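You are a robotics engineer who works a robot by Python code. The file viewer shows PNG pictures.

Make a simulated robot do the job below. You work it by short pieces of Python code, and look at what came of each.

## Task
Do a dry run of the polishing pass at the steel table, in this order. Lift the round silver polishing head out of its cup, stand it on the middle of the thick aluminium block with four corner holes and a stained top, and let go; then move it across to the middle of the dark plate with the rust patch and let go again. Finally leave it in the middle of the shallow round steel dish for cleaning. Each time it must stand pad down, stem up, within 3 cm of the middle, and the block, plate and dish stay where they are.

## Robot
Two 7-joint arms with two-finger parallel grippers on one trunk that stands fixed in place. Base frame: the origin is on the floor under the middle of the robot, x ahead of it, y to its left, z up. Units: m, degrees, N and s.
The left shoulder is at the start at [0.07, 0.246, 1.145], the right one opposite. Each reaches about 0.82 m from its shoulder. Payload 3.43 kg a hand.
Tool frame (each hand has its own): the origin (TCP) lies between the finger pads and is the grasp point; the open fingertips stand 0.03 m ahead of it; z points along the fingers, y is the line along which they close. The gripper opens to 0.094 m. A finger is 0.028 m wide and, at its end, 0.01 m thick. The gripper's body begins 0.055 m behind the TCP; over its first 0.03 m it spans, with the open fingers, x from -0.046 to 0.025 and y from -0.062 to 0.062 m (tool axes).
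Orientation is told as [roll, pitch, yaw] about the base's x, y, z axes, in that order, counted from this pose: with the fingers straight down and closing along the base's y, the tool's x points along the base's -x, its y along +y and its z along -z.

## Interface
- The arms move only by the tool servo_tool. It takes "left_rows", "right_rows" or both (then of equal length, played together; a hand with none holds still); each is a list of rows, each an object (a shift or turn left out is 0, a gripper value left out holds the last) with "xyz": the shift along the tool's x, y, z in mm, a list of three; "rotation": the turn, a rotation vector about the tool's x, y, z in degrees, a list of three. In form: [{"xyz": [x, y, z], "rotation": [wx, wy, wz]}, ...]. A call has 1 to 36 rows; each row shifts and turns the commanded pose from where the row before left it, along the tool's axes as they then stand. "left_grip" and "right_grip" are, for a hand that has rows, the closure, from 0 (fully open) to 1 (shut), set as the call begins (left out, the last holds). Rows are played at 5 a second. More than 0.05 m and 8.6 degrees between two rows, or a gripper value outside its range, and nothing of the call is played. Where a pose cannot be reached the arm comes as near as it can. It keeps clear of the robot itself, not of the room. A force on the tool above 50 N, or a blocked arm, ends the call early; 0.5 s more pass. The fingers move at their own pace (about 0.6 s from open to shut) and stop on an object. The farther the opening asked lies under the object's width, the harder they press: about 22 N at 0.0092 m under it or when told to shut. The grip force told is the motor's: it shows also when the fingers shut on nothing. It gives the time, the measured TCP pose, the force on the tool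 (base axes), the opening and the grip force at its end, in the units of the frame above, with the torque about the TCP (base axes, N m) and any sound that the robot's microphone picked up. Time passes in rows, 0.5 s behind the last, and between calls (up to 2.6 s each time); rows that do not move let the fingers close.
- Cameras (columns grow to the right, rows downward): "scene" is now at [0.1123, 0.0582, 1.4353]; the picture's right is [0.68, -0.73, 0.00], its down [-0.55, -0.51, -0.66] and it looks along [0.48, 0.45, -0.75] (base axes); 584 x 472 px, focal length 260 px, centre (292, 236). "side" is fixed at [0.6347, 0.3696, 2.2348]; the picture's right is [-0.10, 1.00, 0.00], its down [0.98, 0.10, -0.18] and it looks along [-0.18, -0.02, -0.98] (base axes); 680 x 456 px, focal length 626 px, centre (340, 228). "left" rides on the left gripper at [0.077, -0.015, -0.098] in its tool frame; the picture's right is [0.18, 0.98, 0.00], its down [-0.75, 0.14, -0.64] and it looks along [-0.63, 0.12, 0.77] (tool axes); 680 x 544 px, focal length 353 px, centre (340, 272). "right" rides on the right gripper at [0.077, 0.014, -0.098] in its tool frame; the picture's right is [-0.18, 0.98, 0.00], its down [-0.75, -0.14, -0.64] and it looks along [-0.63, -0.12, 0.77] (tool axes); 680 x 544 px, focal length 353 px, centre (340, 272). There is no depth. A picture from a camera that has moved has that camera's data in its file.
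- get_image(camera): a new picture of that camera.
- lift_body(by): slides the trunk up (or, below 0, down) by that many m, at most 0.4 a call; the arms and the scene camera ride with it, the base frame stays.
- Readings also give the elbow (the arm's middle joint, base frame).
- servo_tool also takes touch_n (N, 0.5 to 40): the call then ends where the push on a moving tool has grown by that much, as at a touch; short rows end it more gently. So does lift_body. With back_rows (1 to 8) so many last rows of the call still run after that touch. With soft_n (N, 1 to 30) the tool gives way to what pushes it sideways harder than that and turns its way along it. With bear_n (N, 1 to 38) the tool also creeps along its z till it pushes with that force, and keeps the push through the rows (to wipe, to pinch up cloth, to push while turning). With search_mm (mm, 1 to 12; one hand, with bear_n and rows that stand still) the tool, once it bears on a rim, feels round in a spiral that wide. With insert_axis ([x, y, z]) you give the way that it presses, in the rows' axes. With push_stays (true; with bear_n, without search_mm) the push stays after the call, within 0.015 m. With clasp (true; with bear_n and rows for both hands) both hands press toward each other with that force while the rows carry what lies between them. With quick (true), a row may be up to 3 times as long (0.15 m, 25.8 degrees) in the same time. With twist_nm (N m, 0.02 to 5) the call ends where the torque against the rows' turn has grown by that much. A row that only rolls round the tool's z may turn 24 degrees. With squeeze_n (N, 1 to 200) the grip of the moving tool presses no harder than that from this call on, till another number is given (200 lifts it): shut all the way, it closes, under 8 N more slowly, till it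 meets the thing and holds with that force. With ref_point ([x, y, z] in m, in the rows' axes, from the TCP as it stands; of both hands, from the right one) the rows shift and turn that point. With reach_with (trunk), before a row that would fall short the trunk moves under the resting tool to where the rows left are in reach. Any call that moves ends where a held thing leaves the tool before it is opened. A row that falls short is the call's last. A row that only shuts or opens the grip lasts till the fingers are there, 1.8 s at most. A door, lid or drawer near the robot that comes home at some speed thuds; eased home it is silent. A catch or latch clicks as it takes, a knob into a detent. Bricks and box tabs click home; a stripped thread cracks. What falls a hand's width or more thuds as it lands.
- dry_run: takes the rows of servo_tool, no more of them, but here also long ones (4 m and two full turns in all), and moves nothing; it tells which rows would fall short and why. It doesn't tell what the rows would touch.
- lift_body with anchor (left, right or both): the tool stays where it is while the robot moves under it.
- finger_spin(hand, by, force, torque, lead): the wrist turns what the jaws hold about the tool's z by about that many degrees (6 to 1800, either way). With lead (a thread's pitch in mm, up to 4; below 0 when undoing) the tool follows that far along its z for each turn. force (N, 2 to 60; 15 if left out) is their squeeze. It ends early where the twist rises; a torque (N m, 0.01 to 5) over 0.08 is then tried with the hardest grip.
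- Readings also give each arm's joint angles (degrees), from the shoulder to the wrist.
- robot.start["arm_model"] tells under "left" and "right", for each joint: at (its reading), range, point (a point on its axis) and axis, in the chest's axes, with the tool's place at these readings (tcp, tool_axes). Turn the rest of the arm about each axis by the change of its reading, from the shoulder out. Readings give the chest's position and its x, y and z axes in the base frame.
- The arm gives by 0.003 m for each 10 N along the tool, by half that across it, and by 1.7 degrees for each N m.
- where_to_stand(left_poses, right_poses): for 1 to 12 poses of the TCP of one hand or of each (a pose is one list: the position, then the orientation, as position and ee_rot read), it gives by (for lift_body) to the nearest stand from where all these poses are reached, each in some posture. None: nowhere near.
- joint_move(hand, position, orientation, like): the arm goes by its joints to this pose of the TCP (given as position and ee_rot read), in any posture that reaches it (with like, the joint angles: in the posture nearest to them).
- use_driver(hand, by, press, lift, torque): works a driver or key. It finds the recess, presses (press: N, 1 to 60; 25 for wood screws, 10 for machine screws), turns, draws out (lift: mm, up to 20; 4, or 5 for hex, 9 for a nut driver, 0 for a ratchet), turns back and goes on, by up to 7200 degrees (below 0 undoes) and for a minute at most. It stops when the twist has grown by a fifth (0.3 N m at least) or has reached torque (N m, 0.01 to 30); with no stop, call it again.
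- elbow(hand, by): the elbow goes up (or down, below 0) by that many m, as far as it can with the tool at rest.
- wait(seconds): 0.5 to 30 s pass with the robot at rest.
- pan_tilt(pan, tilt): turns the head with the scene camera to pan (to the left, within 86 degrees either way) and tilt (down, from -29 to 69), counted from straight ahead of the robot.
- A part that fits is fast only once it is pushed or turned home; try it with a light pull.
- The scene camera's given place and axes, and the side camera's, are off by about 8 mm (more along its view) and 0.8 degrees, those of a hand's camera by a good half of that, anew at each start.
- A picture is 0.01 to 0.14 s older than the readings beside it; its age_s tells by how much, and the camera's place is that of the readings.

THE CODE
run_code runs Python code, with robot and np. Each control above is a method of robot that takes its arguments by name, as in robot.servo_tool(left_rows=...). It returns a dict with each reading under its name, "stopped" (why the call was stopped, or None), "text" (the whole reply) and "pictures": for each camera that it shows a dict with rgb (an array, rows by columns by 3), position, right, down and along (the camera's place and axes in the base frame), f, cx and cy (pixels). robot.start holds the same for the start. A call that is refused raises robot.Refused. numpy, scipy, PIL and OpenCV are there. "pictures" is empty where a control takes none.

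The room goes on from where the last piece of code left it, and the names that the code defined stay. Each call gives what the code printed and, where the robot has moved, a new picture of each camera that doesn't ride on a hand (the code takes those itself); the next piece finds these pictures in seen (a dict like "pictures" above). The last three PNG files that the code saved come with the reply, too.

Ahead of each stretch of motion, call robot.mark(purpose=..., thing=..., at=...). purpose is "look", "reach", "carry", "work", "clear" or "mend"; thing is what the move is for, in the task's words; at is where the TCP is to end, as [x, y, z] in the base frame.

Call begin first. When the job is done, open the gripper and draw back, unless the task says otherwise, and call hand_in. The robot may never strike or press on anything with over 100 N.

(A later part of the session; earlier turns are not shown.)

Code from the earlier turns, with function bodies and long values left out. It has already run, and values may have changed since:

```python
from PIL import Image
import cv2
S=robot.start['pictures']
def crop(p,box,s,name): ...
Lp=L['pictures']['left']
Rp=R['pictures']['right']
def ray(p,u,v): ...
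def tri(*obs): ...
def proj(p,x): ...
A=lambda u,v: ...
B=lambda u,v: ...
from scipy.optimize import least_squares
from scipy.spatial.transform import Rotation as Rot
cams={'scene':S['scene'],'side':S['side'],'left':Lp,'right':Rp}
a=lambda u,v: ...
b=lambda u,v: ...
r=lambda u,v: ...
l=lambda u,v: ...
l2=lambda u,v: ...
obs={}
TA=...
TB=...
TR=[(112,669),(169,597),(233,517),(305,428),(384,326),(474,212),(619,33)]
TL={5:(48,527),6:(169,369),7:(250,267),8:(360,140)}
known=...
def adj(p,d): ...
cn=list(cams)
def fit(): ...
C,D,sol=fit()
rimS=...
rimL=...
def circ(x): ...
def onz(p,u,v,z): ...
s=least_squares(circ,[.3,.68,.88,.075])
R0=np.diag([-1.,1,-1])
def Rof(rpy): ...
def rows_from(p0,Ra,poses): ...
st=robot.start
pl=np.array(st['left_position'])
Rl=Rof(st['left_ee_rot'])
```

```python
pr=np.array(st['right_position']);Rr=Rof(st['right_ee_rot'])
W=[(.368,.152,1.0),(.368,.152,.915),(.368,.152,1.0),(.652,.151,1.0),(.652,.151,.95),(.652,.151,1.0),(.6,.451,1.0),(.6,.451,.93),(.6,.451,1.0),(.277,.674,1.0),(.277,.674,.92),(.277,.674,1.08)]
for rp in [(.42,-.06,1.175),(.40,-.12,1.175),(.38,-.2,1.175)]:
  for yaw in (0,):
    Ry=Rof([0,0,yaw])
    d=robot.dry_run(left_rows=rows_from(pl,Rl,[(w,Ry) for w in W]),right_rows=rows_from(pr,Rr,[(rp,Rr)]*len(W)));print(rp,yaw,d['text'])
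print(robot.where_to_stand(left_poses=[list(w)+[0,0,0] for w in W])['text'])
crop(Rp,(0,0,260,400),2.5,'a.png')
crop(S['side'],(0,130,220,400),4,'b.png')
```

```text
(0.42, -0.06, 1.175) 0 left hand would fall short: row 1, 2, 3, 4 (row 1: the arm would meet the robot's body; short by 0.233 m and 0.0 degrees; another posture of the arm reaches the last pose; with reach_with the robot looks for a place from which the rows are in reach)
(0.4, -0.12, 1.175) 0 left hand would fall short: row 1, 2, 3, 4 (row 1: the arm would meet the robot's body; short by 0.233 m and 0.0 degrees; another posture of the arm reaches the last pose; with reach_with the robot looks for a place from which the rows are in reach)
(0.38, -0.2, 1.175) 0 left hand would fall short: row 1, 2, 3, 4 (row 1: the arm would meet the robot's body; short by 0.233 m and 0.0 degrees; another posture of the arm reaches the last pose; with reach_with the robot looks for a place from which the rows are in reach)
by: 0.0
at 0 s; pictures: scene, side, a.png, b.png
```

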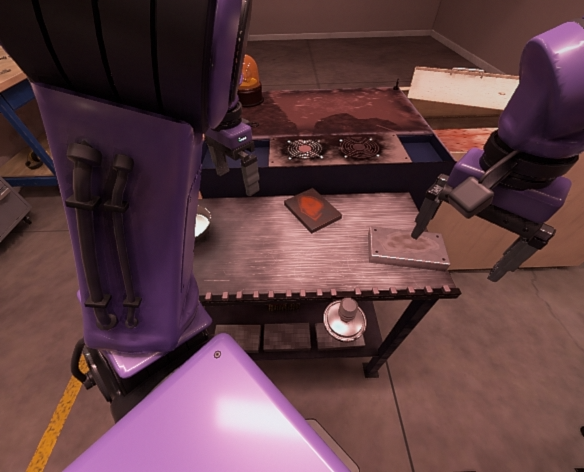

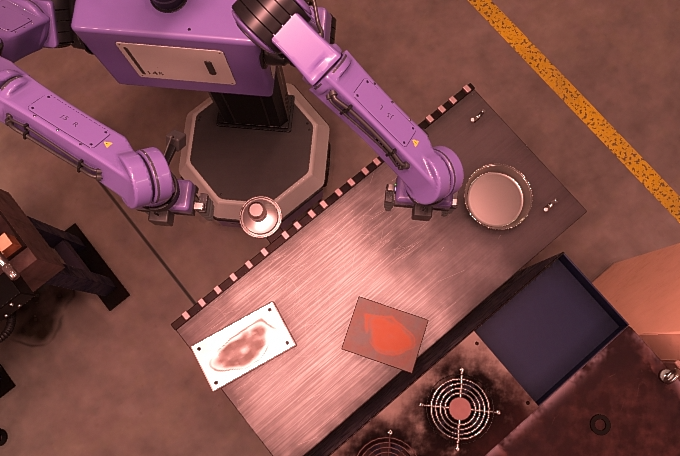

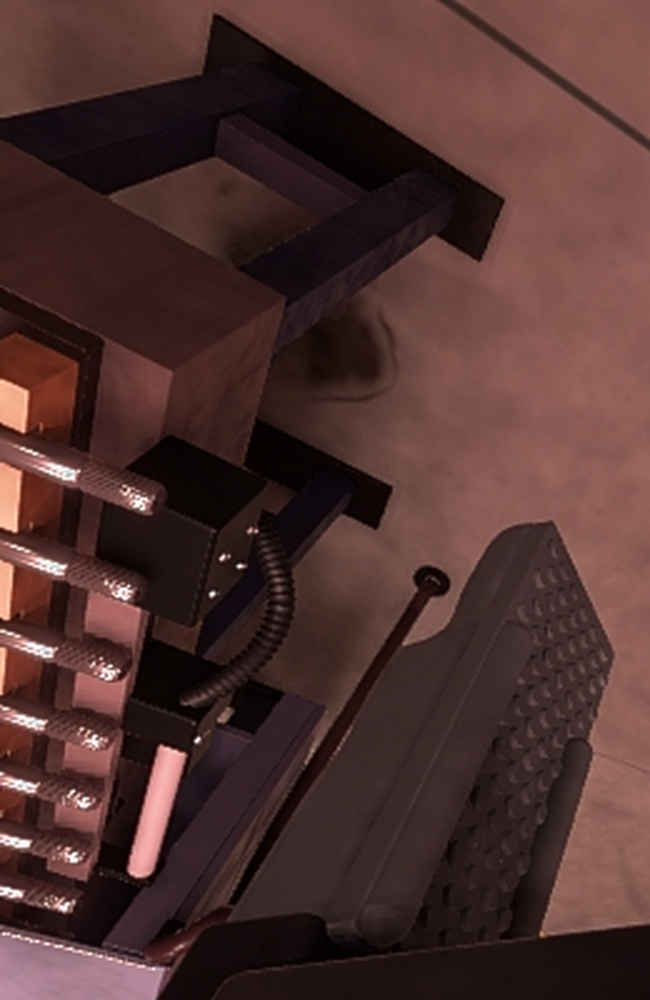

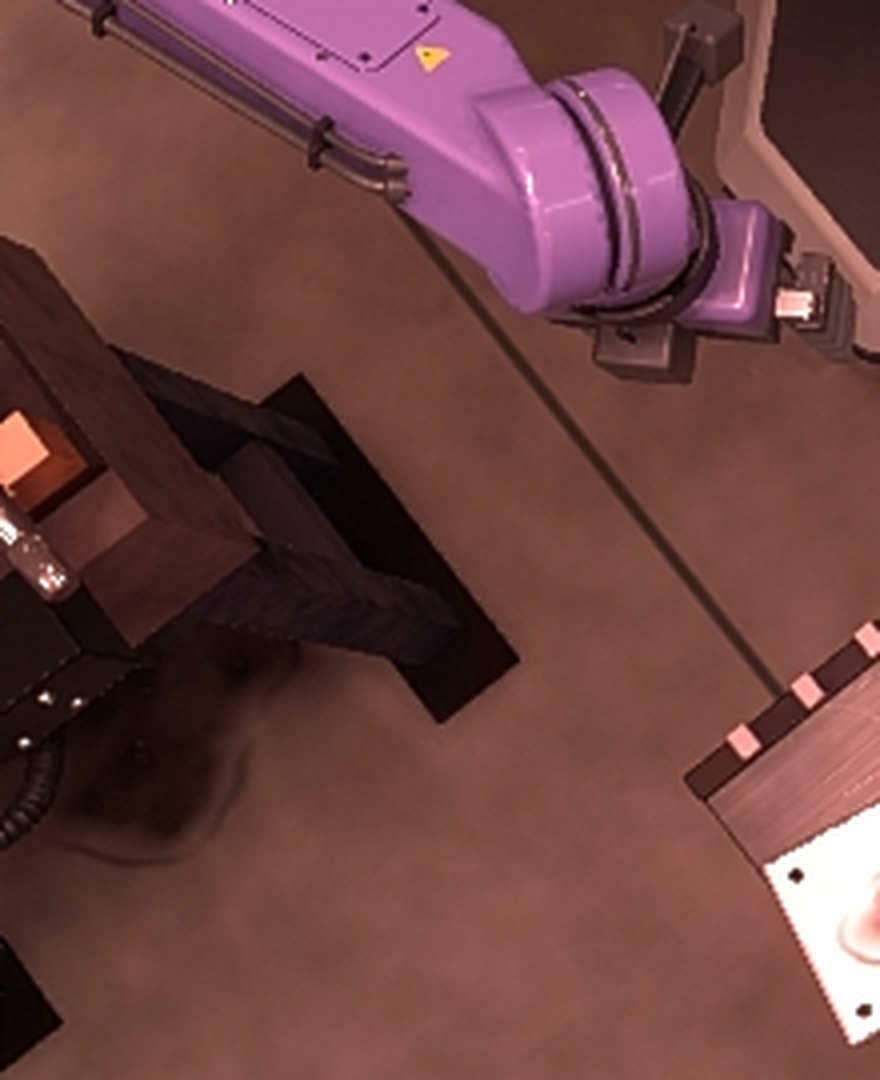

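```python
AM=st['arm_model'];chest=np.array(st['chest position'])
def fk(h,q,ch=None):
    m=AM[h];T=np.eye(4);pts=[]
    for i in range(7):
        ax=np.array(m['axis'][i]);ax/=np.linalg.norm(ax);p=np.array(m['point'][i])
        pts.append(T[:3,:3]@p+T[:3,3])
        Rm=Rot.from_rotvec(ax*np.radians(q[i]-m['at'][i])).as_matrix();Ti=np.eye(4);Ti[:3,:3]=Rm;Ti[:3,3]=p-Rm@p;T=T@Ti
    c=chest if ch is None else ch
    return T[:3,:3]@np.array(m['tcp'])+T[:3,3]+c,T[:3,:3]@np.array(m['tool_axes']).T,np.array(pts)+c
def ik(h,p,Rm,q0,ez=None,w=1e-4):
    rg=np.array(AM[h]['range'])
    def f(q):
        a,b,pts=fk(h,q);o=list((a-p)*10)+list(Rot.from_matrix(b@Rm.T).as_rotvec())+list((q-q0)*w)
        if ez is not None:o.append((pts[3][2]-ez)*1)
        return o
    s=least_squares(f,np.clip(q0,rg[:,0]+.1,rg[:,1]-.1),bounds=(rg[:,0],rg[:,1]));a,b,pts=fk(h,s.x)
    return s.x,np.linalg.norm(a-p),pts
q0=np.array(st['left_joint angles'])
for nm,w in [('start',pl),('pre',(.368,.152,1.0)),('grasp',(.368,.152,.915)),('block',(.652,.151,.97)),('plate',(.6,.451,.95)),('dish',(.277,.674,.95))]:
    q=q0.copy();print(nm)
    for ez in (1.40,1.35,1.3,1.25,1.2,1.15,1.1):
        q,e,pts=ik('left',np.array(w),R0,q,ez,1e-5);print('  ',ez,q.round(0),round(e,4),pts[3].round(3))
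```

```text
start
   1.4 [156. -15. -55. 112.  53. -82. -40.] 0.0 [0.202 0.196 1.4  ]
   1.35 [139. -23. -70. 112.  75. -94. -48.] 0.0 [0.258 0.159 1.35 ]
   1.3 [136. -23. -73. 111.  78. -98. -48.] 0.0009 [0.268 0.16  1.341]
   1.25 [ 102.  -23. -106.  111.  122. -135.  -41.] 0.0014 [0.34  0.16  1.211]
   1.2 [  98.  -23. -109.  111.  127. -138.  -40.] 0.0002 [0.343 0.159 1.195]
   1.15 [  88.  -19. -118.  112.  150. -158.  -25.] 0.0 [0.353 0.177 1.15 ]
   1.1 [  86.  -18. -121.  112.  157. -164.  -20.] 0.0004 [0.354 0.181 1.139]
pre
   1.4 [162.  20.  27. 131. -22. -55.  63.] 0.0 [0.18  0.335 1.4  ]
   1.35 [151.  36.  37. 131. -36. -69.  81.] 0.0 [0.209 0.401 1.35 ]
   1.3 [140.  45.  49. 131. -42. -81.  92.] 0.0 [0.228 0.437 1.3  ]
   1.25 [125.  52.  63. 131. -45. -93. 100.] 0.0 [0.242 0.457 1.25 ]
   1.2 [ 108.   55.   80.  131.  -45. -106.  108.] 0.0 [0.252 0.467 1.2  ]
   1.15 [  90.   55.   98.  131.  -44. -119.  116.] 0.0 [0.26  0.467 1.15 ]
   1.1 [  73.   52.  115.  131.  -41. -134.  126.] 0.0 [0.265 0.459 1.1  ]
grasp
   1.4 [157.  -7.  16. 131.   7. -28.  25.] 0.0 [0.21  0.202 1.397]
   1.35 [161. -23.  12. 131.  45. -34.  -4.] 0.0002 [0.185 0.128 1.385]
   1.3 [161. -23.  12. 131.  45. -34.  -4.] 0.0004 [0.185 0.128 1.385]
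   1.25 [160. -23.  12. 131.  45. -34.  -4.] 0.0007 [0.186 0.128 1.385]
   1.2 [160. -23.  12. 131.  45. -35.  -4.] 0.0009 [0.187 0.128 1.384]
   1.15 [160. -23.  12. 130.  45. -35.  -4.] 0.0012 [0.187 0.128 1.384]
   1.1 [160. -23.  12. 130.  45. -35.  -4.] 0.0014 [0.188 0.128 1.384]
block
   1.4 [121.  -8.   5.  54.  21. -76.  31.] 0.0017 [0.331 0.204 1.268]
   1.35 [120.  -8.   5.  53.  22. -77.  31.] 0.0012 [0.332 0.204 1.265]
   1.3 [120.  -8.   5.  52.  22. -79.  32.] 0.0005 [0.334 0.203 1.261]
   1.25 [116.   2.  24.  51.  -0. -83.  42.] 0.0 [0.342 0.243 1.25 ]
   1.2 [104.  15.  63.  51. -35. -97.  60.] 0.0 [0.352 0.296 1.2  ]
   1.15 [  91.   18.   91.   51.  -54. -112.   69.] 0.0 [0.355 0.307 1.15 ]
   1.1 [  78.   14.  120.   51.  -71. -129.   76.] 0.0 [0.354 0.293 1.1  ]
plate
   1.4 [125.  17. -12.  63.  19. -69.  -2.] 0.0013 [0.31  0.339 1.281]
   1.35 [125.  18. -12.  63.  19. -70.  -2.] 0.0008 [0.311 0.34  1.279]
   1.3 [124.  18. -12.  62.  20. -71.  -1.] 0.0003 [0.313 0.34  1.277]
   1.25 [123.  37.  20.  61. -17. -79.  19.] 0.0 [0.285 0.413 1.25 ]
   1.2 [110.  49.  52.  61. -40. -93.  33.] 0.0 [0.27  0.452 1.2  ]
   1.15 [  92.   54.   85.   61.  -54. -107.   41.] 0.0 [0.265 0.463 1.15 ]
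   1.1 [  73.   51.  119.   61.  -65. -122.   48.] 0.0 [0.267 0.457 1.1  ]
dish
   1.4 [160.  35. -58.  93.  14. -54. -50.] 0.0004 [0.161 0.435 1.348]
   1.35 [160.  36. -58.  93.  15. -55. -50.] 0.0 [0.162 0.436 1.347]
   1.3 [129.  22. -68.  93.  67. -68. -76.] 0.0 [0.278 0.379 1.3  ]
   1.25 [114.  17. -76.  93.  89. -81. -79.] 0.0 [0.317 0.359 1.25 ]
   1.2 [102.  15. -82.  93. 107. -94. -77.] 0.0 [0.337 0.349 1.2  ]
   1.15 [  91.   14.  -89.   93.  123. -107.  -73.] 0.0 [0.344 0.345 1.15 ]
   1.1 [  80.   14.  -95.   93.  141. -121.  -65.] 0.0 [0.34  0.347 1.1  ]
at 0 s; pictures: none, as the robot has not moved
```

```python
qg,e,pts=ik('left',np.array((.368,.152,1.0)),R0,np.array([151,36,37,131,-36,-69,81.]),1.35,1e-5)
for t in np.linspace(0,1,11):
    a_,b_,pts=fk('left',q0+(qg-q0)*t);print(round(t,1),a_.round(3),b_[:,2].round(2),pts[3].round(3))
def bez(P,n):
    P=[np.array(p,float) for p in P];out=[]
    for t in np.linspace(0,1,n+1)[1:]:
        Q=P
        while len(Q)>1:Q=[Q[i]*(1-t)+Q[i+1]*t for i in range(len(Q)-1)]
        out.append(Q[0])
    return out
for ctrl in [(.364,.31,1.056),(.45,.35,1.03),(.55,.3,1.03),(.36,.4,.98),(.62,.3,1.05)]:
  for yaw in (0,-45):
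    P=bez([pl,ctrl,(.368,.152,1.0)],16)
    poses=[(p,Rof([0,0,yaw*(i+1)/16])) for i,p in enumerate(P)]
    rp=[(pr+(np.array((.40,-.09,1.175))-pr)*min(1,(i+1)/7),Rr) for i in range(16)]
    d=robot.dry_run(left_rows=rows_from(pl,Rl,poses),right_rows=rows_from(pr,Rr,rp));print(ctrl,yaw,d['text'][:260])
```

```text
0.0 [0.36  0.477 1.113] [ 0. -0. -1.] [0.175 0.221 1.416]
0.1 [0.357 0.447 1.067] [-0.15 -0.05 -0.99] [0.184 0.24  1.413]
0.2 [0.352 0.415 1.03 ] [-0.28 -0.07 -0.96] [0.191 0.26  1.41 ]
0.3 [0.346 0.383 1.002] [-0.37 -0.05 -0.93] [0.198 0.278 1.405]
0.4 [0.342 0.35  0.981] [-0.43 -0.02 -0.9 ] [0.203 0.297 1.399]
0.5 [0.339 0.317 0.967] [-0.45  0.03 -0.89] [0.207 0.315 1.393]
0.6 [0.34  0.284 0.96 ] [-0.43  0.07 -0.9 ] [0.21  0.333 1.386]
0.7 [0.343 0.251 0.959] [-0.36  0.09 -0.93] [0.212 0.35  1.378]
0.8 [0.35  0.218 0.965] [-0.27  0.09 -0.96] [0.212 0.367 1.369]
0.9 [0.358 0.185 0.978] [-0.14  0.06 -0.99] [0.211 0.384 1.36 ]
1.0 [0.368 0.152 1.   ] [-0.  0. -1.] [0.209 0.401 1.35 ]
(0.364, 0.31, 1.056) 0 left hand would fall short: row 6, 7, 8, 9, 10, 11, 12, 13, 14, 15, 16 (row 6: the arm would meet the robot's body; short by 0.02 m and 0.0 degrees; another posture of the arm reaches the last pose; with reach_with the robot looks for a place from which the ro
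(0.364, 0.31, 1.056) -45 left hand would fall short: row 6, 7, 8, 9, 10, 11, 12, 13, 14, 15, 16 (row 6: the arm would meet the robot's body; short by 0.02 m and 3.0 degrees; another posture of the arm reaches the last pose; with reach_with the robot looks for a place from which the ro
(0.45, 0.35, 1.03) 0 left hand would fall short: row 12, 13, 14, 15, 16 (row 12: the arm would meet the robot's body; short by 0.006 m and 0.0 degrees; another posture of the arm reaches the last pose; with reach_with the robot looks for a place from which the rows are in reach)
(0.45, 0.35, 1.03) -45 left hand would fall short: row 12, 13, 14, 15, 16 (row 12: the arm would meet the robot's body; short by 0.006 m and 1.0 degrees; another posture of the arm reaches the last pose; with reach_with the robot looks for a place from which the rows are in reach)
(0.55, 0.3, 1.03) 0 every row is in reach
(0.55, 0.3, 1.03) -45 every row is in reach
(0.36, 0.4, 0.98) 0 left hand would fall short: row 12, 13, 14, 15, 16 (row 12: the arm would meet the robot's body; short by 0.024 m and 0.0 degrees; another posture of the arm reaches the last pose; with reach_with the robot looks for a place from which the rows are in reach)
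(0.36, 0.4, 0.98) -45 left hand would fall short: row 12, 13, 14, 15, 16 (row 12: the arm would meet the robot's body; short by 0.025 m and 3.0 degrees; another posture of the arm reaches the last pose; with reach_with the robot looks for a place from which the rows are in reach)
(0.62, 0.3, 1.05) 0 every row is in reach
(0.62, 0.3, 1.05) -45 every row is in reach
at 0 s; pictures: scene, side
```

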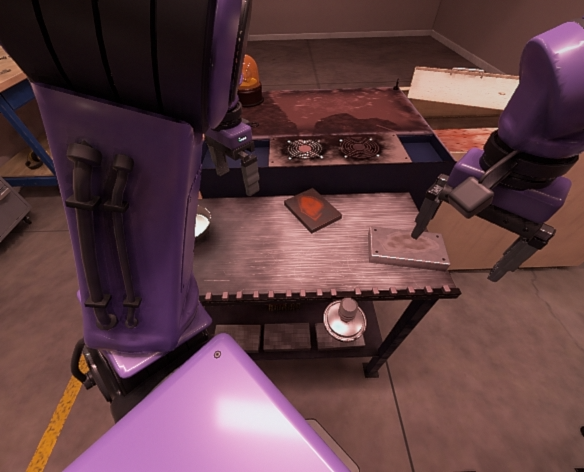

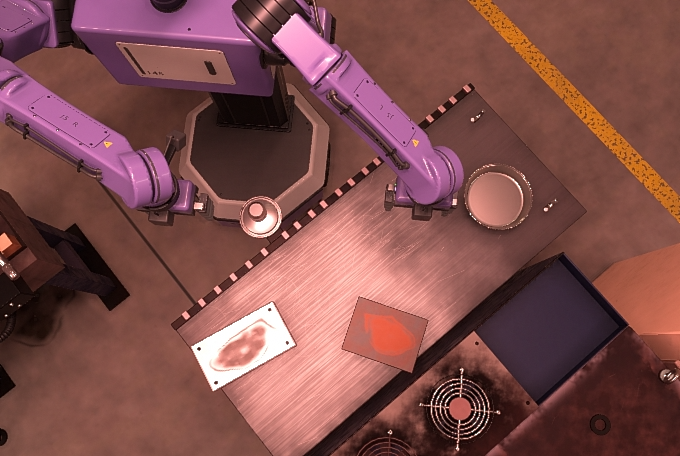

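```python
print('machine corner',tri((C['right'],172/2.5,373/2.5),(C['side'],37,258.5)),'rod',tri((C['right'],150/2.5,497/2.5),(C['side'],14.5,130+582/4)))
for ctrl in [(.55,.3,1.03),(.52,.3,1.02),(.5,.28,1.02)]:
    P=bez([pl,ctrl,(.368,.152,1.0)],14)+[np.array(w) for w in W[1:]]
    poses=[(p,R0) for i,p in enumerate(P)]
    rp=[(pr+(np.array((.40,-.09,1.175))-pr)*min(1,(i+1)/7),Rr) for i in range(len(P))]
    d=robot.dry_run(left_rows=rows_from(pl,Rl,poses),right_rows=rows_from(pr,Rr,rp));print(ctrl,d['text'][:260])
print(d.keys())
```

```text
machine corner (array([ 0.4897, -0.4257,  0.6771]), [0.0011, 0.0011]) rod (array([ 0.5425, -0.4335,  0.7513]), [0.0004, 0.0004])
(0.55, 0.3, 1.03) every row is in reach
(0.52, 0.3, 1.02) every row is in reach
(0.5, 0.28, 1.02) every row is in reach
dict_keys(['stopped', 'text', 'every row is in reach', 'pictures'])
at 0 s; pictures: scene, side
```

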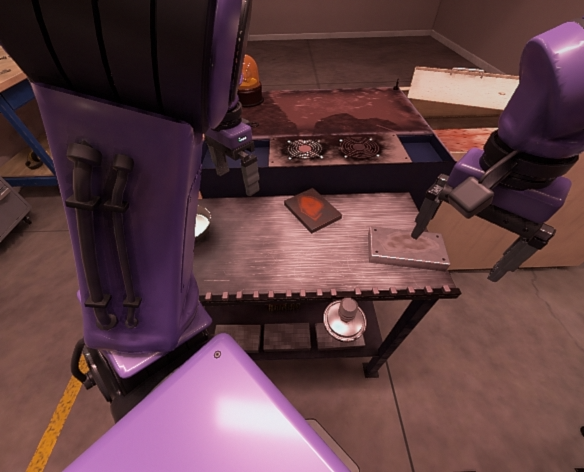

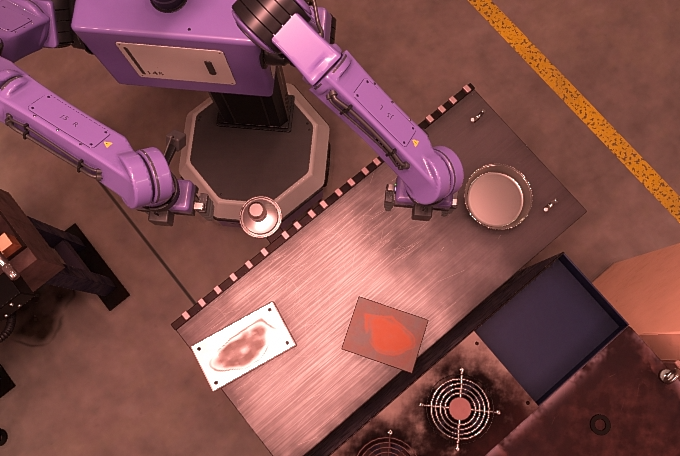

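```python
def ease(path,n):
    path=np.array(path,float);s=np.r_[0,np.cumsum(np.linalg.norm(np.diff(path,axis=0),axis=1))]
    t=np.linspace(0,1,n+1)[1:];u=0.3*t+0.7*(3*t**2-2*t**3)
    return [np.array([np.interp(x*s[-1],s,path[:,k]) for k in range(3)]) for x in u]
def show(r):
    print({k:r.get(k) for k in ['t','stopped','left_position','left_ee_rot','left_force','left_torque','left_finger_gap','left_grip_force','left_joint angles','left_elbow','chest position']})
    for ln in r['text'].split('\n'):
        if 'sound' in ln.lower() or 'short' in ln.lower(): print(ln)
N=15
pre=np.array((.368,.152,1.0))
P=ease([pl]+bez([pl,(.52,.29,1.02),pre],60),N)
PR=ease([pr,(.40,-.09,1.175)],8);PR+= [PR[-1]]*(N-8)
lr=rows_from(pl,Rl,[(p,R0) for p in P]);rr=rows_from(pr,Rr,[(p,Rr) for p in PR])
d=robot.dry_run(left_rows=lr,right_rows=rr);print(d['text'])
if d['text'].startswith('every'):
    robot.mark(purpose='reach',thing='round silver polishing head',at=[.368,.152,1.0])
    r=robot.servo_tool(left_rows=lr,right_rows=rr,left_grip=0);print(r['text'])
    cmd=pre.copy()
    L1=robot.get_image(camera='left')['pictures']['left'];Image.fromarray(L1['rgb']).resize((1360,1088),Image.LANCZOS).save('a.png')
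```

```text
every row is in reach
t: 3.6
left_position: [0.3675, 0.1532, 0.9996]
left_ee_rot: [0.0, -0.1, 0.0]
left_force: [-0.5, -0.2, -0.3]
left_torque: [0.02, -0.01, -0.01]
left_finger_gap: 0.0938
left_grip_force: 0.1
left_joint angles: [169.7, 2.6, 18.9, 131.1, 3.1, -46.8, 37.4]
left_elbow: [0.1508, 0.2512, 1.4252]
right_position: [0.3995, -0.0909, 1.1739]
right_ee_rot: [0.0, 0.0, -0.1]
right_force: [0.0, 0.7, 0.1]
right_torque: [0.01, -0.03, 0.02]
right_finger_gap: 0.0939
right_grip_force: 0.1
right_joint angles: [150.0, 30.2, 60.6, 105.8, 107.0, 103.5, -152.6]
right_elbow: [0.2148, -0.3689, 1.365]
left joints allow a turn about the tool's z of: [320.0, -130.0]
right joints allow a turn about the tool's z of: [330.0, -20.0]
trunk travel left (down, up): [-0.725, 0.115]
chest position: [0.0004, 0.0005, 1.1457]
chest axes: [[1.0, 0.0, -0.0002], [0.0, 1.0, 0.0], [0.0002, 0.0, 1.0]]
head pan, tilt: [43.0, 48.8]
at 4 s; pictures: scene, side, a.png
```

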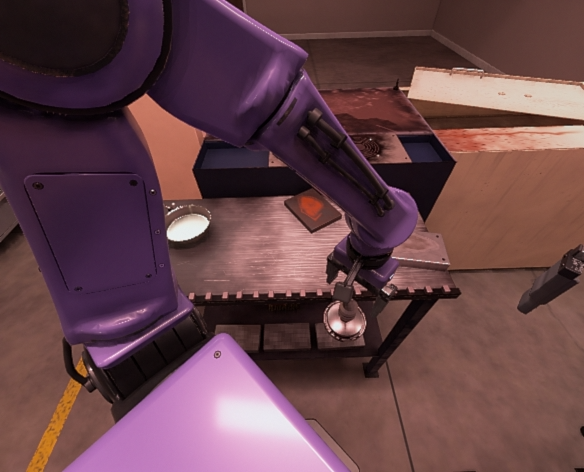

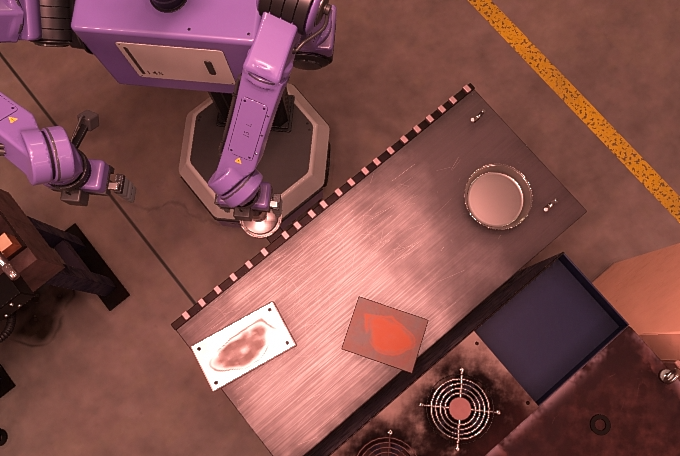

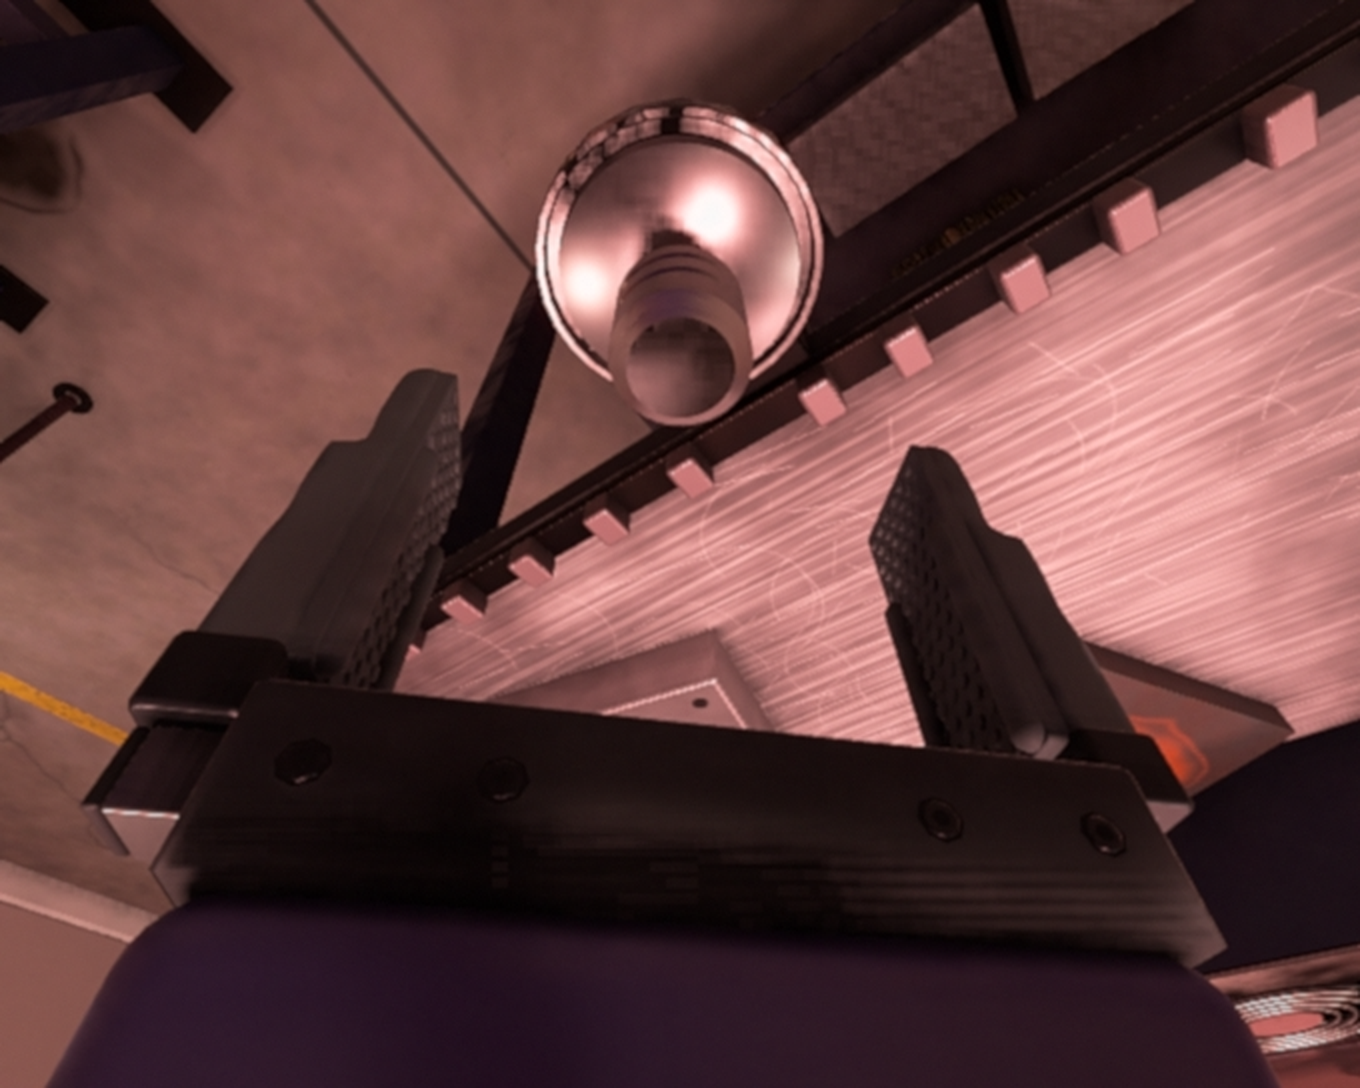

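```python
cams['left1']=L1
def adj(p,d):
    q=dict(p);Rm=Rot.from_rotvec(d[3:]).as_matrix()
    q['position']=p['position']+d[:3]
    for k in('right','down','along'):q[k]=Rm@p[k]
    return q
m=lambda u,v:('left1',u/2,v/2)
for i,uv in {2:(463,608),3:(534,570),4:(608,527),5:(691,479),6:(824,403),7:(909,351),8:(1024,284),9:(1133,218),10:(1290,128)}.items(): obs['T%d'%i].append(m(*uv))
obs['hNL'].append(m(700,703));obs['stem'].append(m(682,368))
grp_of={'scene':0,'side':1,'left':2,'right':3,'left1':2}
def fit():
    names=list(obs);nc=4
    X0=np.array([tri(*[(cams[c],u,v) for c,u,v in obs[n]])[0] for n in names])
    def res(x,show=False):
        C={c:adj(cams[c],x[6*grp_of[c]:6*grp_of[c]+6]) for c in cams};X=x[6*nc:].reshape(-1,3);out=[]
        for i in range(nc):
            s=1 if i<2 else .55
            out+=list(x[6*i:6*i+3]/(0.006*s))+list(x[6*i+3:6*i+6]/(np.radians(.55)*s))
        for n,P in zip(names,X):
            for c,u,v in obs[n]:
                e=np.array(proj(C[c],P))-[u,v];out+=list(e/0.5)
                if show and np.linalg.norm(e)>1:print(n,c,e.round(1))
        for n,(P,os) in known.items():
            for c,u,v in os:
                e=np.array(proj(C[c],P))-[u,v];out+=list(e/2)
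                if show:print(n,c,e.round(1))
        D=dict(zip(names,X))
        for grp in (['T%d'%i for i in range(14)],['hFL','hFR','hNR','hNL'],['pN','pL','pF','pR']):
            z=np.array([D[g][2] for g in grp]);out+=list((z-z.mean())/0.001)
        out+=list((D['stem']-D['rim'])[:2]/0.002)
        return np.array(out)
    s=least_squares(res,np.r_[np.zeros(6*nc),X0.ravel()],x_scale=0.01)
    res(s.x,True);print('cost',s.cost)
    for i in range(nc):print(i,(s.x[6*i:6*i+3]*1000).round(1),np.degrees(s.x[6*i+3:6*i+6]).round(2))
    return {c:adj(cams[c],s.x[6*grp_of[c]:6*grp_of[c]+6]) for c in cams},dict(zip(names,s.x[6*nc:].reshape(-1,3))),s
C,D,sol=fit()
print('stem',D['stem'],'rim',D['rim'],'T5',D['T5'])
print('block',np.mean([D[k] for k in ['hFL','hFR','hNR','hNL']],0),'plate',np.mean([D[k] for k in ['pN','pL','pF','pR']],0))
tcp=np.array(r['left_position']) if isinstance(r,dict) else None
im=cv2.resize(L1['rgb'],None,fx=2,fy=2,interpolation=cv2.INTER_CUBIC)
for cam,col in ((L1,(0,255,0)),(C['left1'],(0,255,255))):
    for sx in(-.014,.014):
        for sy in (-.047,.047):
            u,v=proj(cam,tcp+[sx,sy,-.03]);cv2.circle(im,(int(u*2),int(v*2)),3,col,-1);print(col,sx,sy,round(u*2),round(v*2))
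Image.fromarray(im[60:620,360:1000]).resize((1280,1120),Image.LANCZOS).save('a.png')
```

```text
rf1 scene [ 2.3 -0.8]
rf2 scene [ 0.2 -2.1]
lf1 scene [-1.1  1.6]
lf2 scene [-0.7  2. ]
cost 35.5698653936048
0 [-0.8  4.4 -0.2] [0.92 0.59 0.35]
1 [ 0.9 -4.2 -3.4] [-0.44  0.34 -0.48]
2 [-4.5 -1.   4.5] [ 0.37  0.07 -0.91]
3 [ 6.2 -0.5 -1.6] [ 0.17 -0.14 -0.25]
stem [0.36666789 0.15364731 0.93534443] rim [0.36679672 0.15312525 0.85892167] T5 [0.44547753 0.17179004 0.86771466]
block [0.65051578 0.15092387 0.88183742] plate [0.60024111 0.45042778 0.86607053]
(0, 255, 0) -0.014 -0.047 447 332
(0, 255, 0) -0.014 0.047 917 413
(0, 255, 0) 0.014 -0.047 450 456
(0, 255, 0) 0.014 0.047 868 519
(0, 255, 255) -0.014 -0.047 459 349
(0, 255, 255) -0.014 0.047 909 417
(0, 255, 255) 0.014 -0.047 463 466
(0, 255, 255) 0.014 0.047 866 520
at 4 s; pictures: a.png
```

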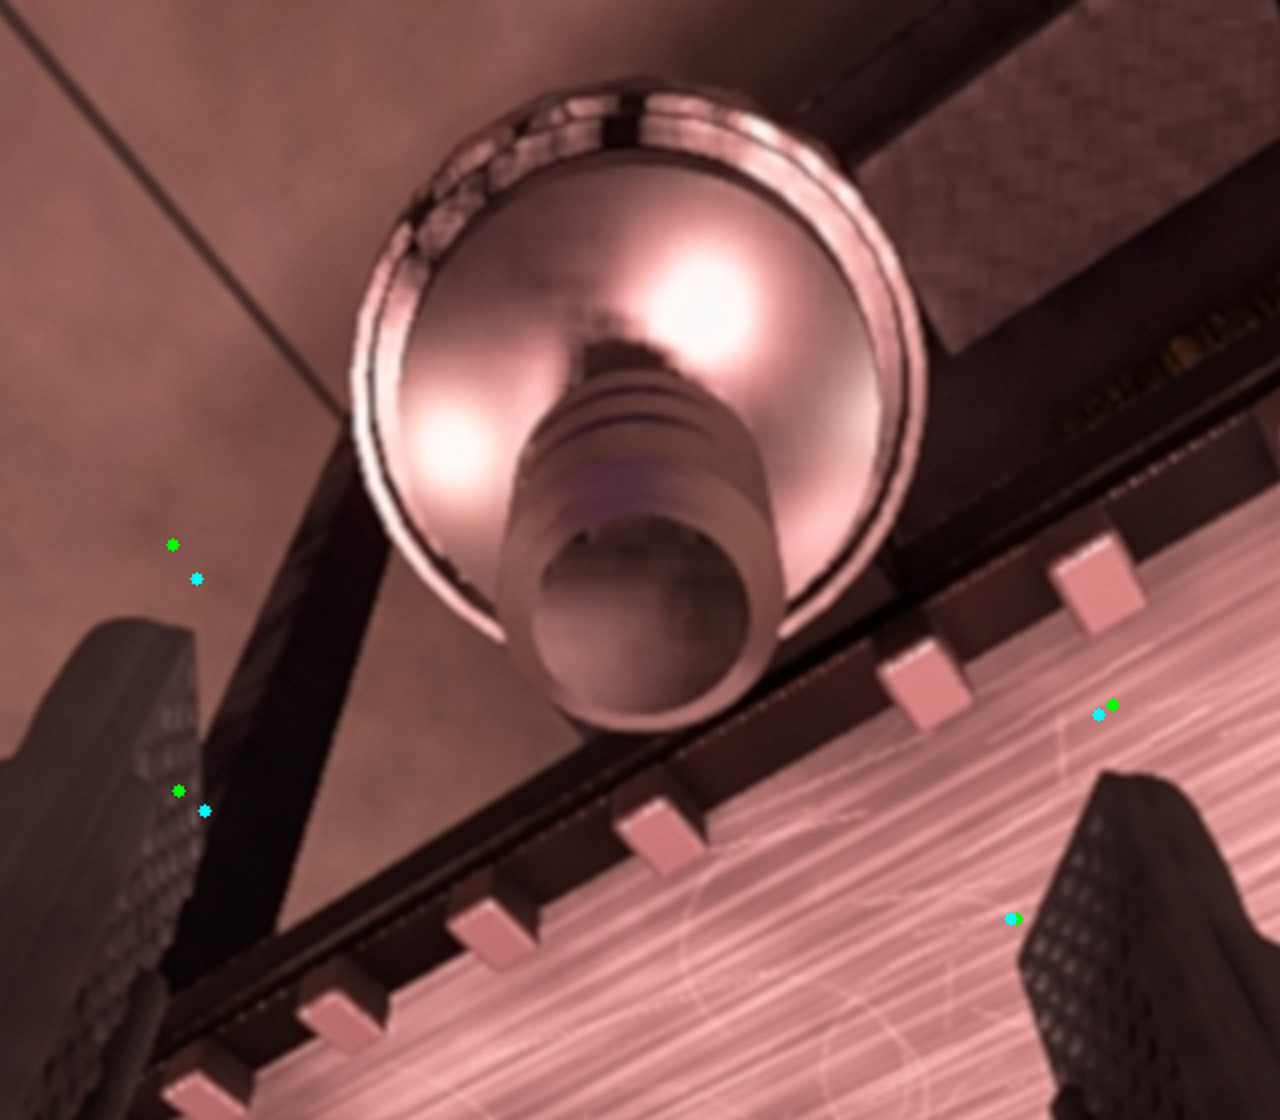

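```python
for nm,sx,sy,uv in [('a',-.014,-.047,(457,375)),('b',.014,-.047,(461,492)),('c',-.014,.047,(912,447)),('d',.014,.047,(870,542))]:
    known['L'+nm]=(tcp+[sx,sy,-.03],[m(*uv)])
for nm,sx,sy,uv in [('a',-.014,-.047,(221,208)),('b',.014,-.047,(245,264)),('c',-.014,.047,(471.3,164)),('d',.014,.047,(468.3,228.3))]:
    known['R'+nm]=(pr+[sx,sy,-.03],[('right',*uv)]);print(nm,uv,np.round(proj(Rp,known['R'+nm][0]),1),np.round(proj(C['right'],known['R'+nm][0]),1))
C,D,sol=fit()
print('stem',D['stem'],'rim',D['rim'],'T5',D['T5'])
print('block',np.mean([D[k] for k in ['hFL','hFR','hNR','hNL']],0),'plate',np.mean([D[k] for k in ['pN','pL','pF','pR']],0))
# stem profile: near-side features on the axis plane
c=C['left1'];ax=D['stem'][:2]
for nm,(u,v) in {'top near':(640,516),'top far':(640,713),'chamfer near':(640,462),'chamfer far':(640,732),'groove1':(635,415),'groove2':(635,388),'groove3':(632,368),'neck':(625,340),'disc near':(630,158),'rim near':(635,88)}.items():
    o,d=ray(c,(360+u/2)/2,(60+v/2)/2)
    print(nm,[(rad,round(o[2]+d[2]*((ax[0]-rad)-o[0])/d[0],4)) for rad in (-.018,-.0135,.0135,.018,.039,.046)])
for nm,u1,u2,v,z in [('top',533,748,615,.935),('body',497,786,605,.928),('disc',400,882,400,.85),('rim',352,928,390,.858)]:
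    print(nm,np.linalg.norm(onz(c,(360+u1/2)/2,(60+v/2)/2,z)-onz(c,(360+u2/2)/2,(60+v/2)/2,z)))
```

```text
a (221, 208) [220.  209.7] [213.4 197.8]
b (245, 264) [244.6 262.8] [239.9 253.9]
c (471.3, 164) [457.1 168.5] [459.4 152.4]
d (468.3, 228.3) [455.5 230.5] [457.8 218.5]
rf1 scene [ 2.9 -3.2]
rf2 scene [ 0.8 -4.7]
lf1 scene [-0.6 -0.2]
lf2 scene [-0.2  0.4]
La left1 [1.4 0.3]
Lb left1 [ 1.2 -1. ]
Lc left1 [ 0.3 -2.4]
Ld left1 [-0.9  0.2]
Ra right [-1.   0.3]
Rb right [0.9 0. ]
Rc right [-1.3 -0.9]
Rd right [-1.3  0.3]
cost 45.99495519151798
0 [-1.7  3.4 -0.7] [0.86 0.91 0.39]
1 [-0.2 -4.5 -6.8] [-0.46  0.43 -0.49]
2 [-8.  -2.1  0.3] [ 0.39  0.04 -0.91]
3 [ 3.6 -3.8 -5.5] [ 0.44 -0.04 -0.17]
stem [0.36319565 0.15265057 0.93124294] rim [0.36333772 0.1520711  0.85513985] T5 [0.44213975 0.17074157 0.86342518]
block [0.64717356 0.14988706 0.87755527] plate [0.59676734 0.44959609 0.86220159]
top near [(-0.018, np.float64(0.8542)), (-0.0135, np.float64(0.8654)), (0.0135, np.float64(0.9327)), (0.018, np.float64(0.9439)), (0.039, np.float64(0.9962)), (0.046, np.float64(1.0136))]
top far [(-0.018, np.float64(0.9237)), (-0.0135, np.float64(0.9317)), (0.0135, np.float64(0.9798)), (0.018, np.float64(0.9878)), (0.039, np.float64(1.0252)), (0.046, np.float64(1.0376))]
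chamfer near [(-0.018, np.float64(0.8281)), (-0.0135, np.float64(0.8405)), (0.0135, np.float64(0.915)), (0.018, np.float64(0.9274)), (0.039, np.float64(0.9853)), (0.046, np.float64(1.0046))]
chamfer far [(-0.018, np.float64(0.9289)), (-0.0135, np.float64(0.9367)), (0.0135, np.float64(0.9833)), (0.018, np.float64(0.9911)), (0.039, np.float64(1.0273)), (0.046, np.float64(1.0394))]
groove1 [(-0.018, np.float64(0.8022)), (-0.0135, np.float64(0.8158)), (0.0135, np.float64(0.8974)), (0.018, np.float64(0.911)), (0.039, np.float64(0.9745)), (0.046, np.float64(0.9956))]
groove2 [(-0.018, np.float64(0.7853)), (-0.0135, np.float64(0.7996)), (0.0135, np.float64(0.8859)), (0.018, np.float64(0.9003)), (0.039, np.float64(0.9674)), (0.046, np.float64(0.9897))]
groove3 [(-0.018, np.float64(0.772)), (-0.0135, np.float64(0.787)), (0.0135, np.float64(0.8769)), (0.018, np.float64(0.8919)), (0.039, np.float64(0.9619)), (0.046, np.float64(0.9852))]
neck [(-0.018, np.float64(0.7524)), (-0.0135, np.float64(0.7683)), (0.0135, np.float64(0.8636)), (0.018, np.float64(0.8795)), (0.039, np.float64(0.9536)), (0.046, np.float64(0.9784))]
disc near [(-0.018, np.float64(0.5425)), (-0.0135, np.float64(0.5681)), (0.0135, np.float64(0.7213)), (0.018, np.float64(0.7469)), (0.039, np.float64(0.8661)), (0.046, np.float64(0.9058))]
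rim near [(-0.018, np.float64(0.3927)), (-0.0135, np.float64(0.4251)), (0.0135, np.float64(0.6197)), (0.018, np.float64(0.6522)), (0.039, np.float64(0.8035)), (0.046, np.float64(0.854))]
top 0.026727359425729815
body 0.037288664990322136
disc 0.08250042911082205
rim 0.09498473882227006
at 4 s; pictures: none, as the robot has not moved
```

```python
def go(path,n,grip=None,tail=0,**kw):
    global cmd
    P=ease([cmd]+list(path),n);P+=[P[-1]]*tail
    args=dict(left_rows=rows_from(cmd,R0,[(p,R0) for p in P]),**kw)
    if grip is not None:args['left_grip']=grip
    r=robot.servo_tool(**args)
    cmd=np.array(P[-1]) if not r['stopped'] else np.array(r['left_position'])
    show(r);return r
def hand(name='a.png'):
    p=robot.get_image(camera='left')['pictures']['left'];Image.fromarray(p['rgb']).resize((1360,1088),Image.LANCZOS).save(name);return p
G=np.array([.3643,.1527,.914])
robot.mark(purpose='reach',thing='round silver polishing head',at=G.tolist())
r=go([(.3643,.1527,.97),G],6,grip=0.2)
if not r['stopped'] and abs(r['left_force'][2])<3:
    r=robot.servo_tool(left_rows=[{}],left_grip=1);show(r)
L2=hand()
```

```text
{'t': 5.3, 'stopped': None, 'left_position': [0.3656, 0.154, 0.9124], 'left_ee_rot': [0.0, 0.0, 0.1], 'left_force': [-0.3, -0.5, 0.0], 'left_torque': [-0.01, -0.02, 0.05], 'left_finger_gap': 0.0749, 'left_grip_force': 0.0, 'left_joint angles': [155.6, -3.4, 16.9, 131.8, -2.8, -28.1, 33.0], 'left_elbow': [0.2144, 0.2198, 1.3968], 'chest position': [0.0004, 0.0004, 1.1457]}
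{'t': 5.9, 'stopped': None, 'left_position': [0.3652, 0.1536, 0.9124], 'left_ee_rot': [0.0, -0.1, 0.1], 'left_force': [1.7, -1.3, -0.3], 'left_torque': [0.0, 0.04, -0.01], 'left_finger_gap': 0.0373, 'left_grip_force': 22.0, 'left_joint angles': [155.7, -3.5, 17.0, 131.9, -2.8, -27.9, 33.0], 'left_elbow': [0.2142, 0.2194, 1.3963], 'chest position': [0.0003, 0.0002, 1.1457]}
at 6 s; pictures: scene, side, a.png
```

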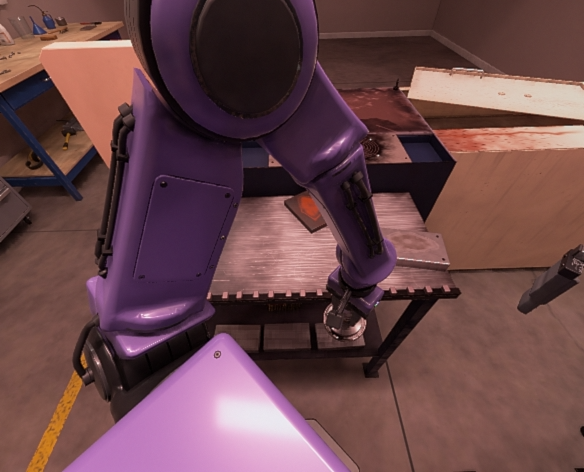

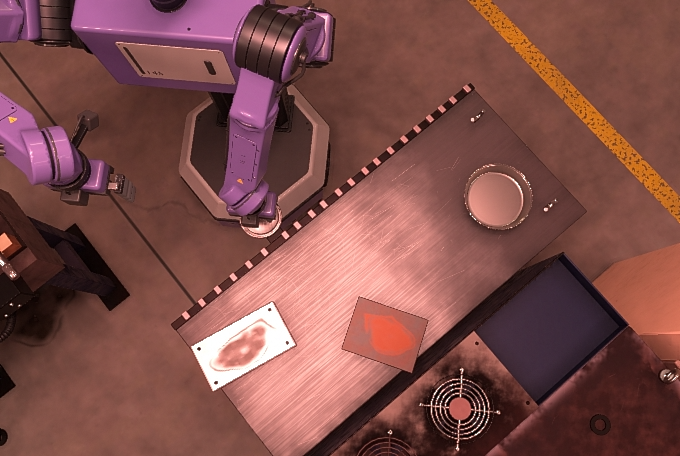

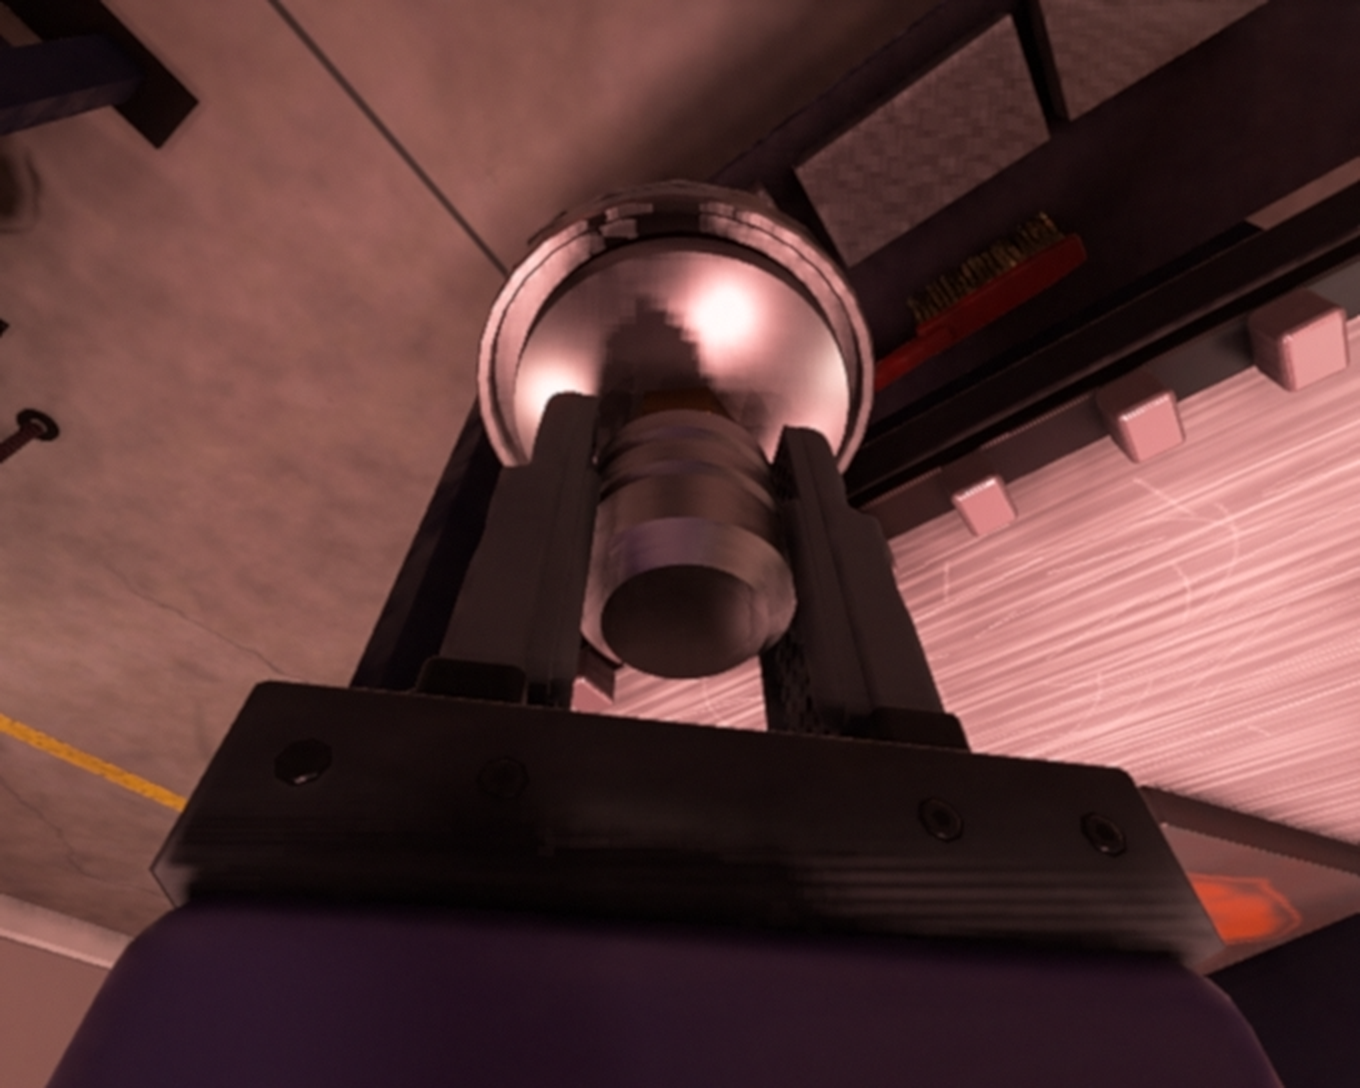

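```python
dl=sol.x[12:18]
c2=adj(L2,dl);print('stem top',tri((c2,341,310),(C['left1'],341,184),(C['side'],*obs['stem'][1][1:])), onz(c2,341,310,.932))
for nm,(u,v) in {'cup base near':(680,180),'rim near':(680,197),'disc near':(680,250),'disc low near':(680,238)}.items():
    o,d=ray(c2,u/2,v/2)
    print(nm,[(rad,float(round(o[2]+d[2]*((.364-rad)-o[0])/d[0],4))) for rad in (.039,.041,.044,.047,.05)])
crop(L2,(225,70,455,260),5,'a.png')
BL=np.array([.649,.1503]);PL=np.array([.598,.450]);DI=np.array([.276,.6735])
path=[G+[0,0,.06]]+bez([G+[0,0,.06],(G[0],G[1],1.025),(G[0]+.06,G[1],1.025)],10)+bez([(G[0]+.06,G[1],1.025),(BL[0],BL[1],1.03),(BL[0],BL[1],1.0)],20)
Pp=ease([cmd]+path,16)
print(np.round(Pp,3))
print(robot.dry_run(left_rows=rows_from(cmd,R0,[(p,R0) for p in Pp]+[((BL[0],BL[1],.95),R0)]))['text'])
```

```text
stem top (array([0.3631, 0.1528, 0.9311]), [0.0001, 0.0002, 0.0001]) [0.36211516 0.15273836 0.932     ]
cup base near [(0.039, 0.8118), (0.041, 0.8207), (0.044, 0.8341), (0.047, 0.8474), (0.05, 0.8607)]
rim near [(0.039, 0.8281), (0.041, 0.8363), (0.044, 0.8486), (0.047, 0.8608), (0.05, 0.8731)]
disc near [(0.039, 0.8672), (0.041, 0.8736), (0.044, 0.8833), (0.047, 0.8929), (0.05, 0.9026)]
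disc low near [(0.039, 0.8596), (0.041, 0.8664), (0.044, 0.8765), (0.047, 0.8867), (0.05, 0.8968)]
[[0.364 0.153 0.924]
 [0.364 0.153 0.94 ]
 [0.364 0.153 0.96 ]
 [0.365 0.153 0.984]
 [0.376 0.153 1.009]
 [0.402 0.153 1.023]
 [0.433 0.153 1.025]
 [0.465 0.152 1.026]
 [0.497 0.152 1.026]
 [0.529 0.152 1.025]
 [0.558 0.151 1.024]
 [0.586 0.151 1.022]
 [0.61  0.151 1.019]
 [0.63  0.151 1.015]
 [0.644 0.15  1.008]
 [0.649 0.15  1.   ]]
every row is in reach
at 6 s; pictures: scene, side, a.png
```

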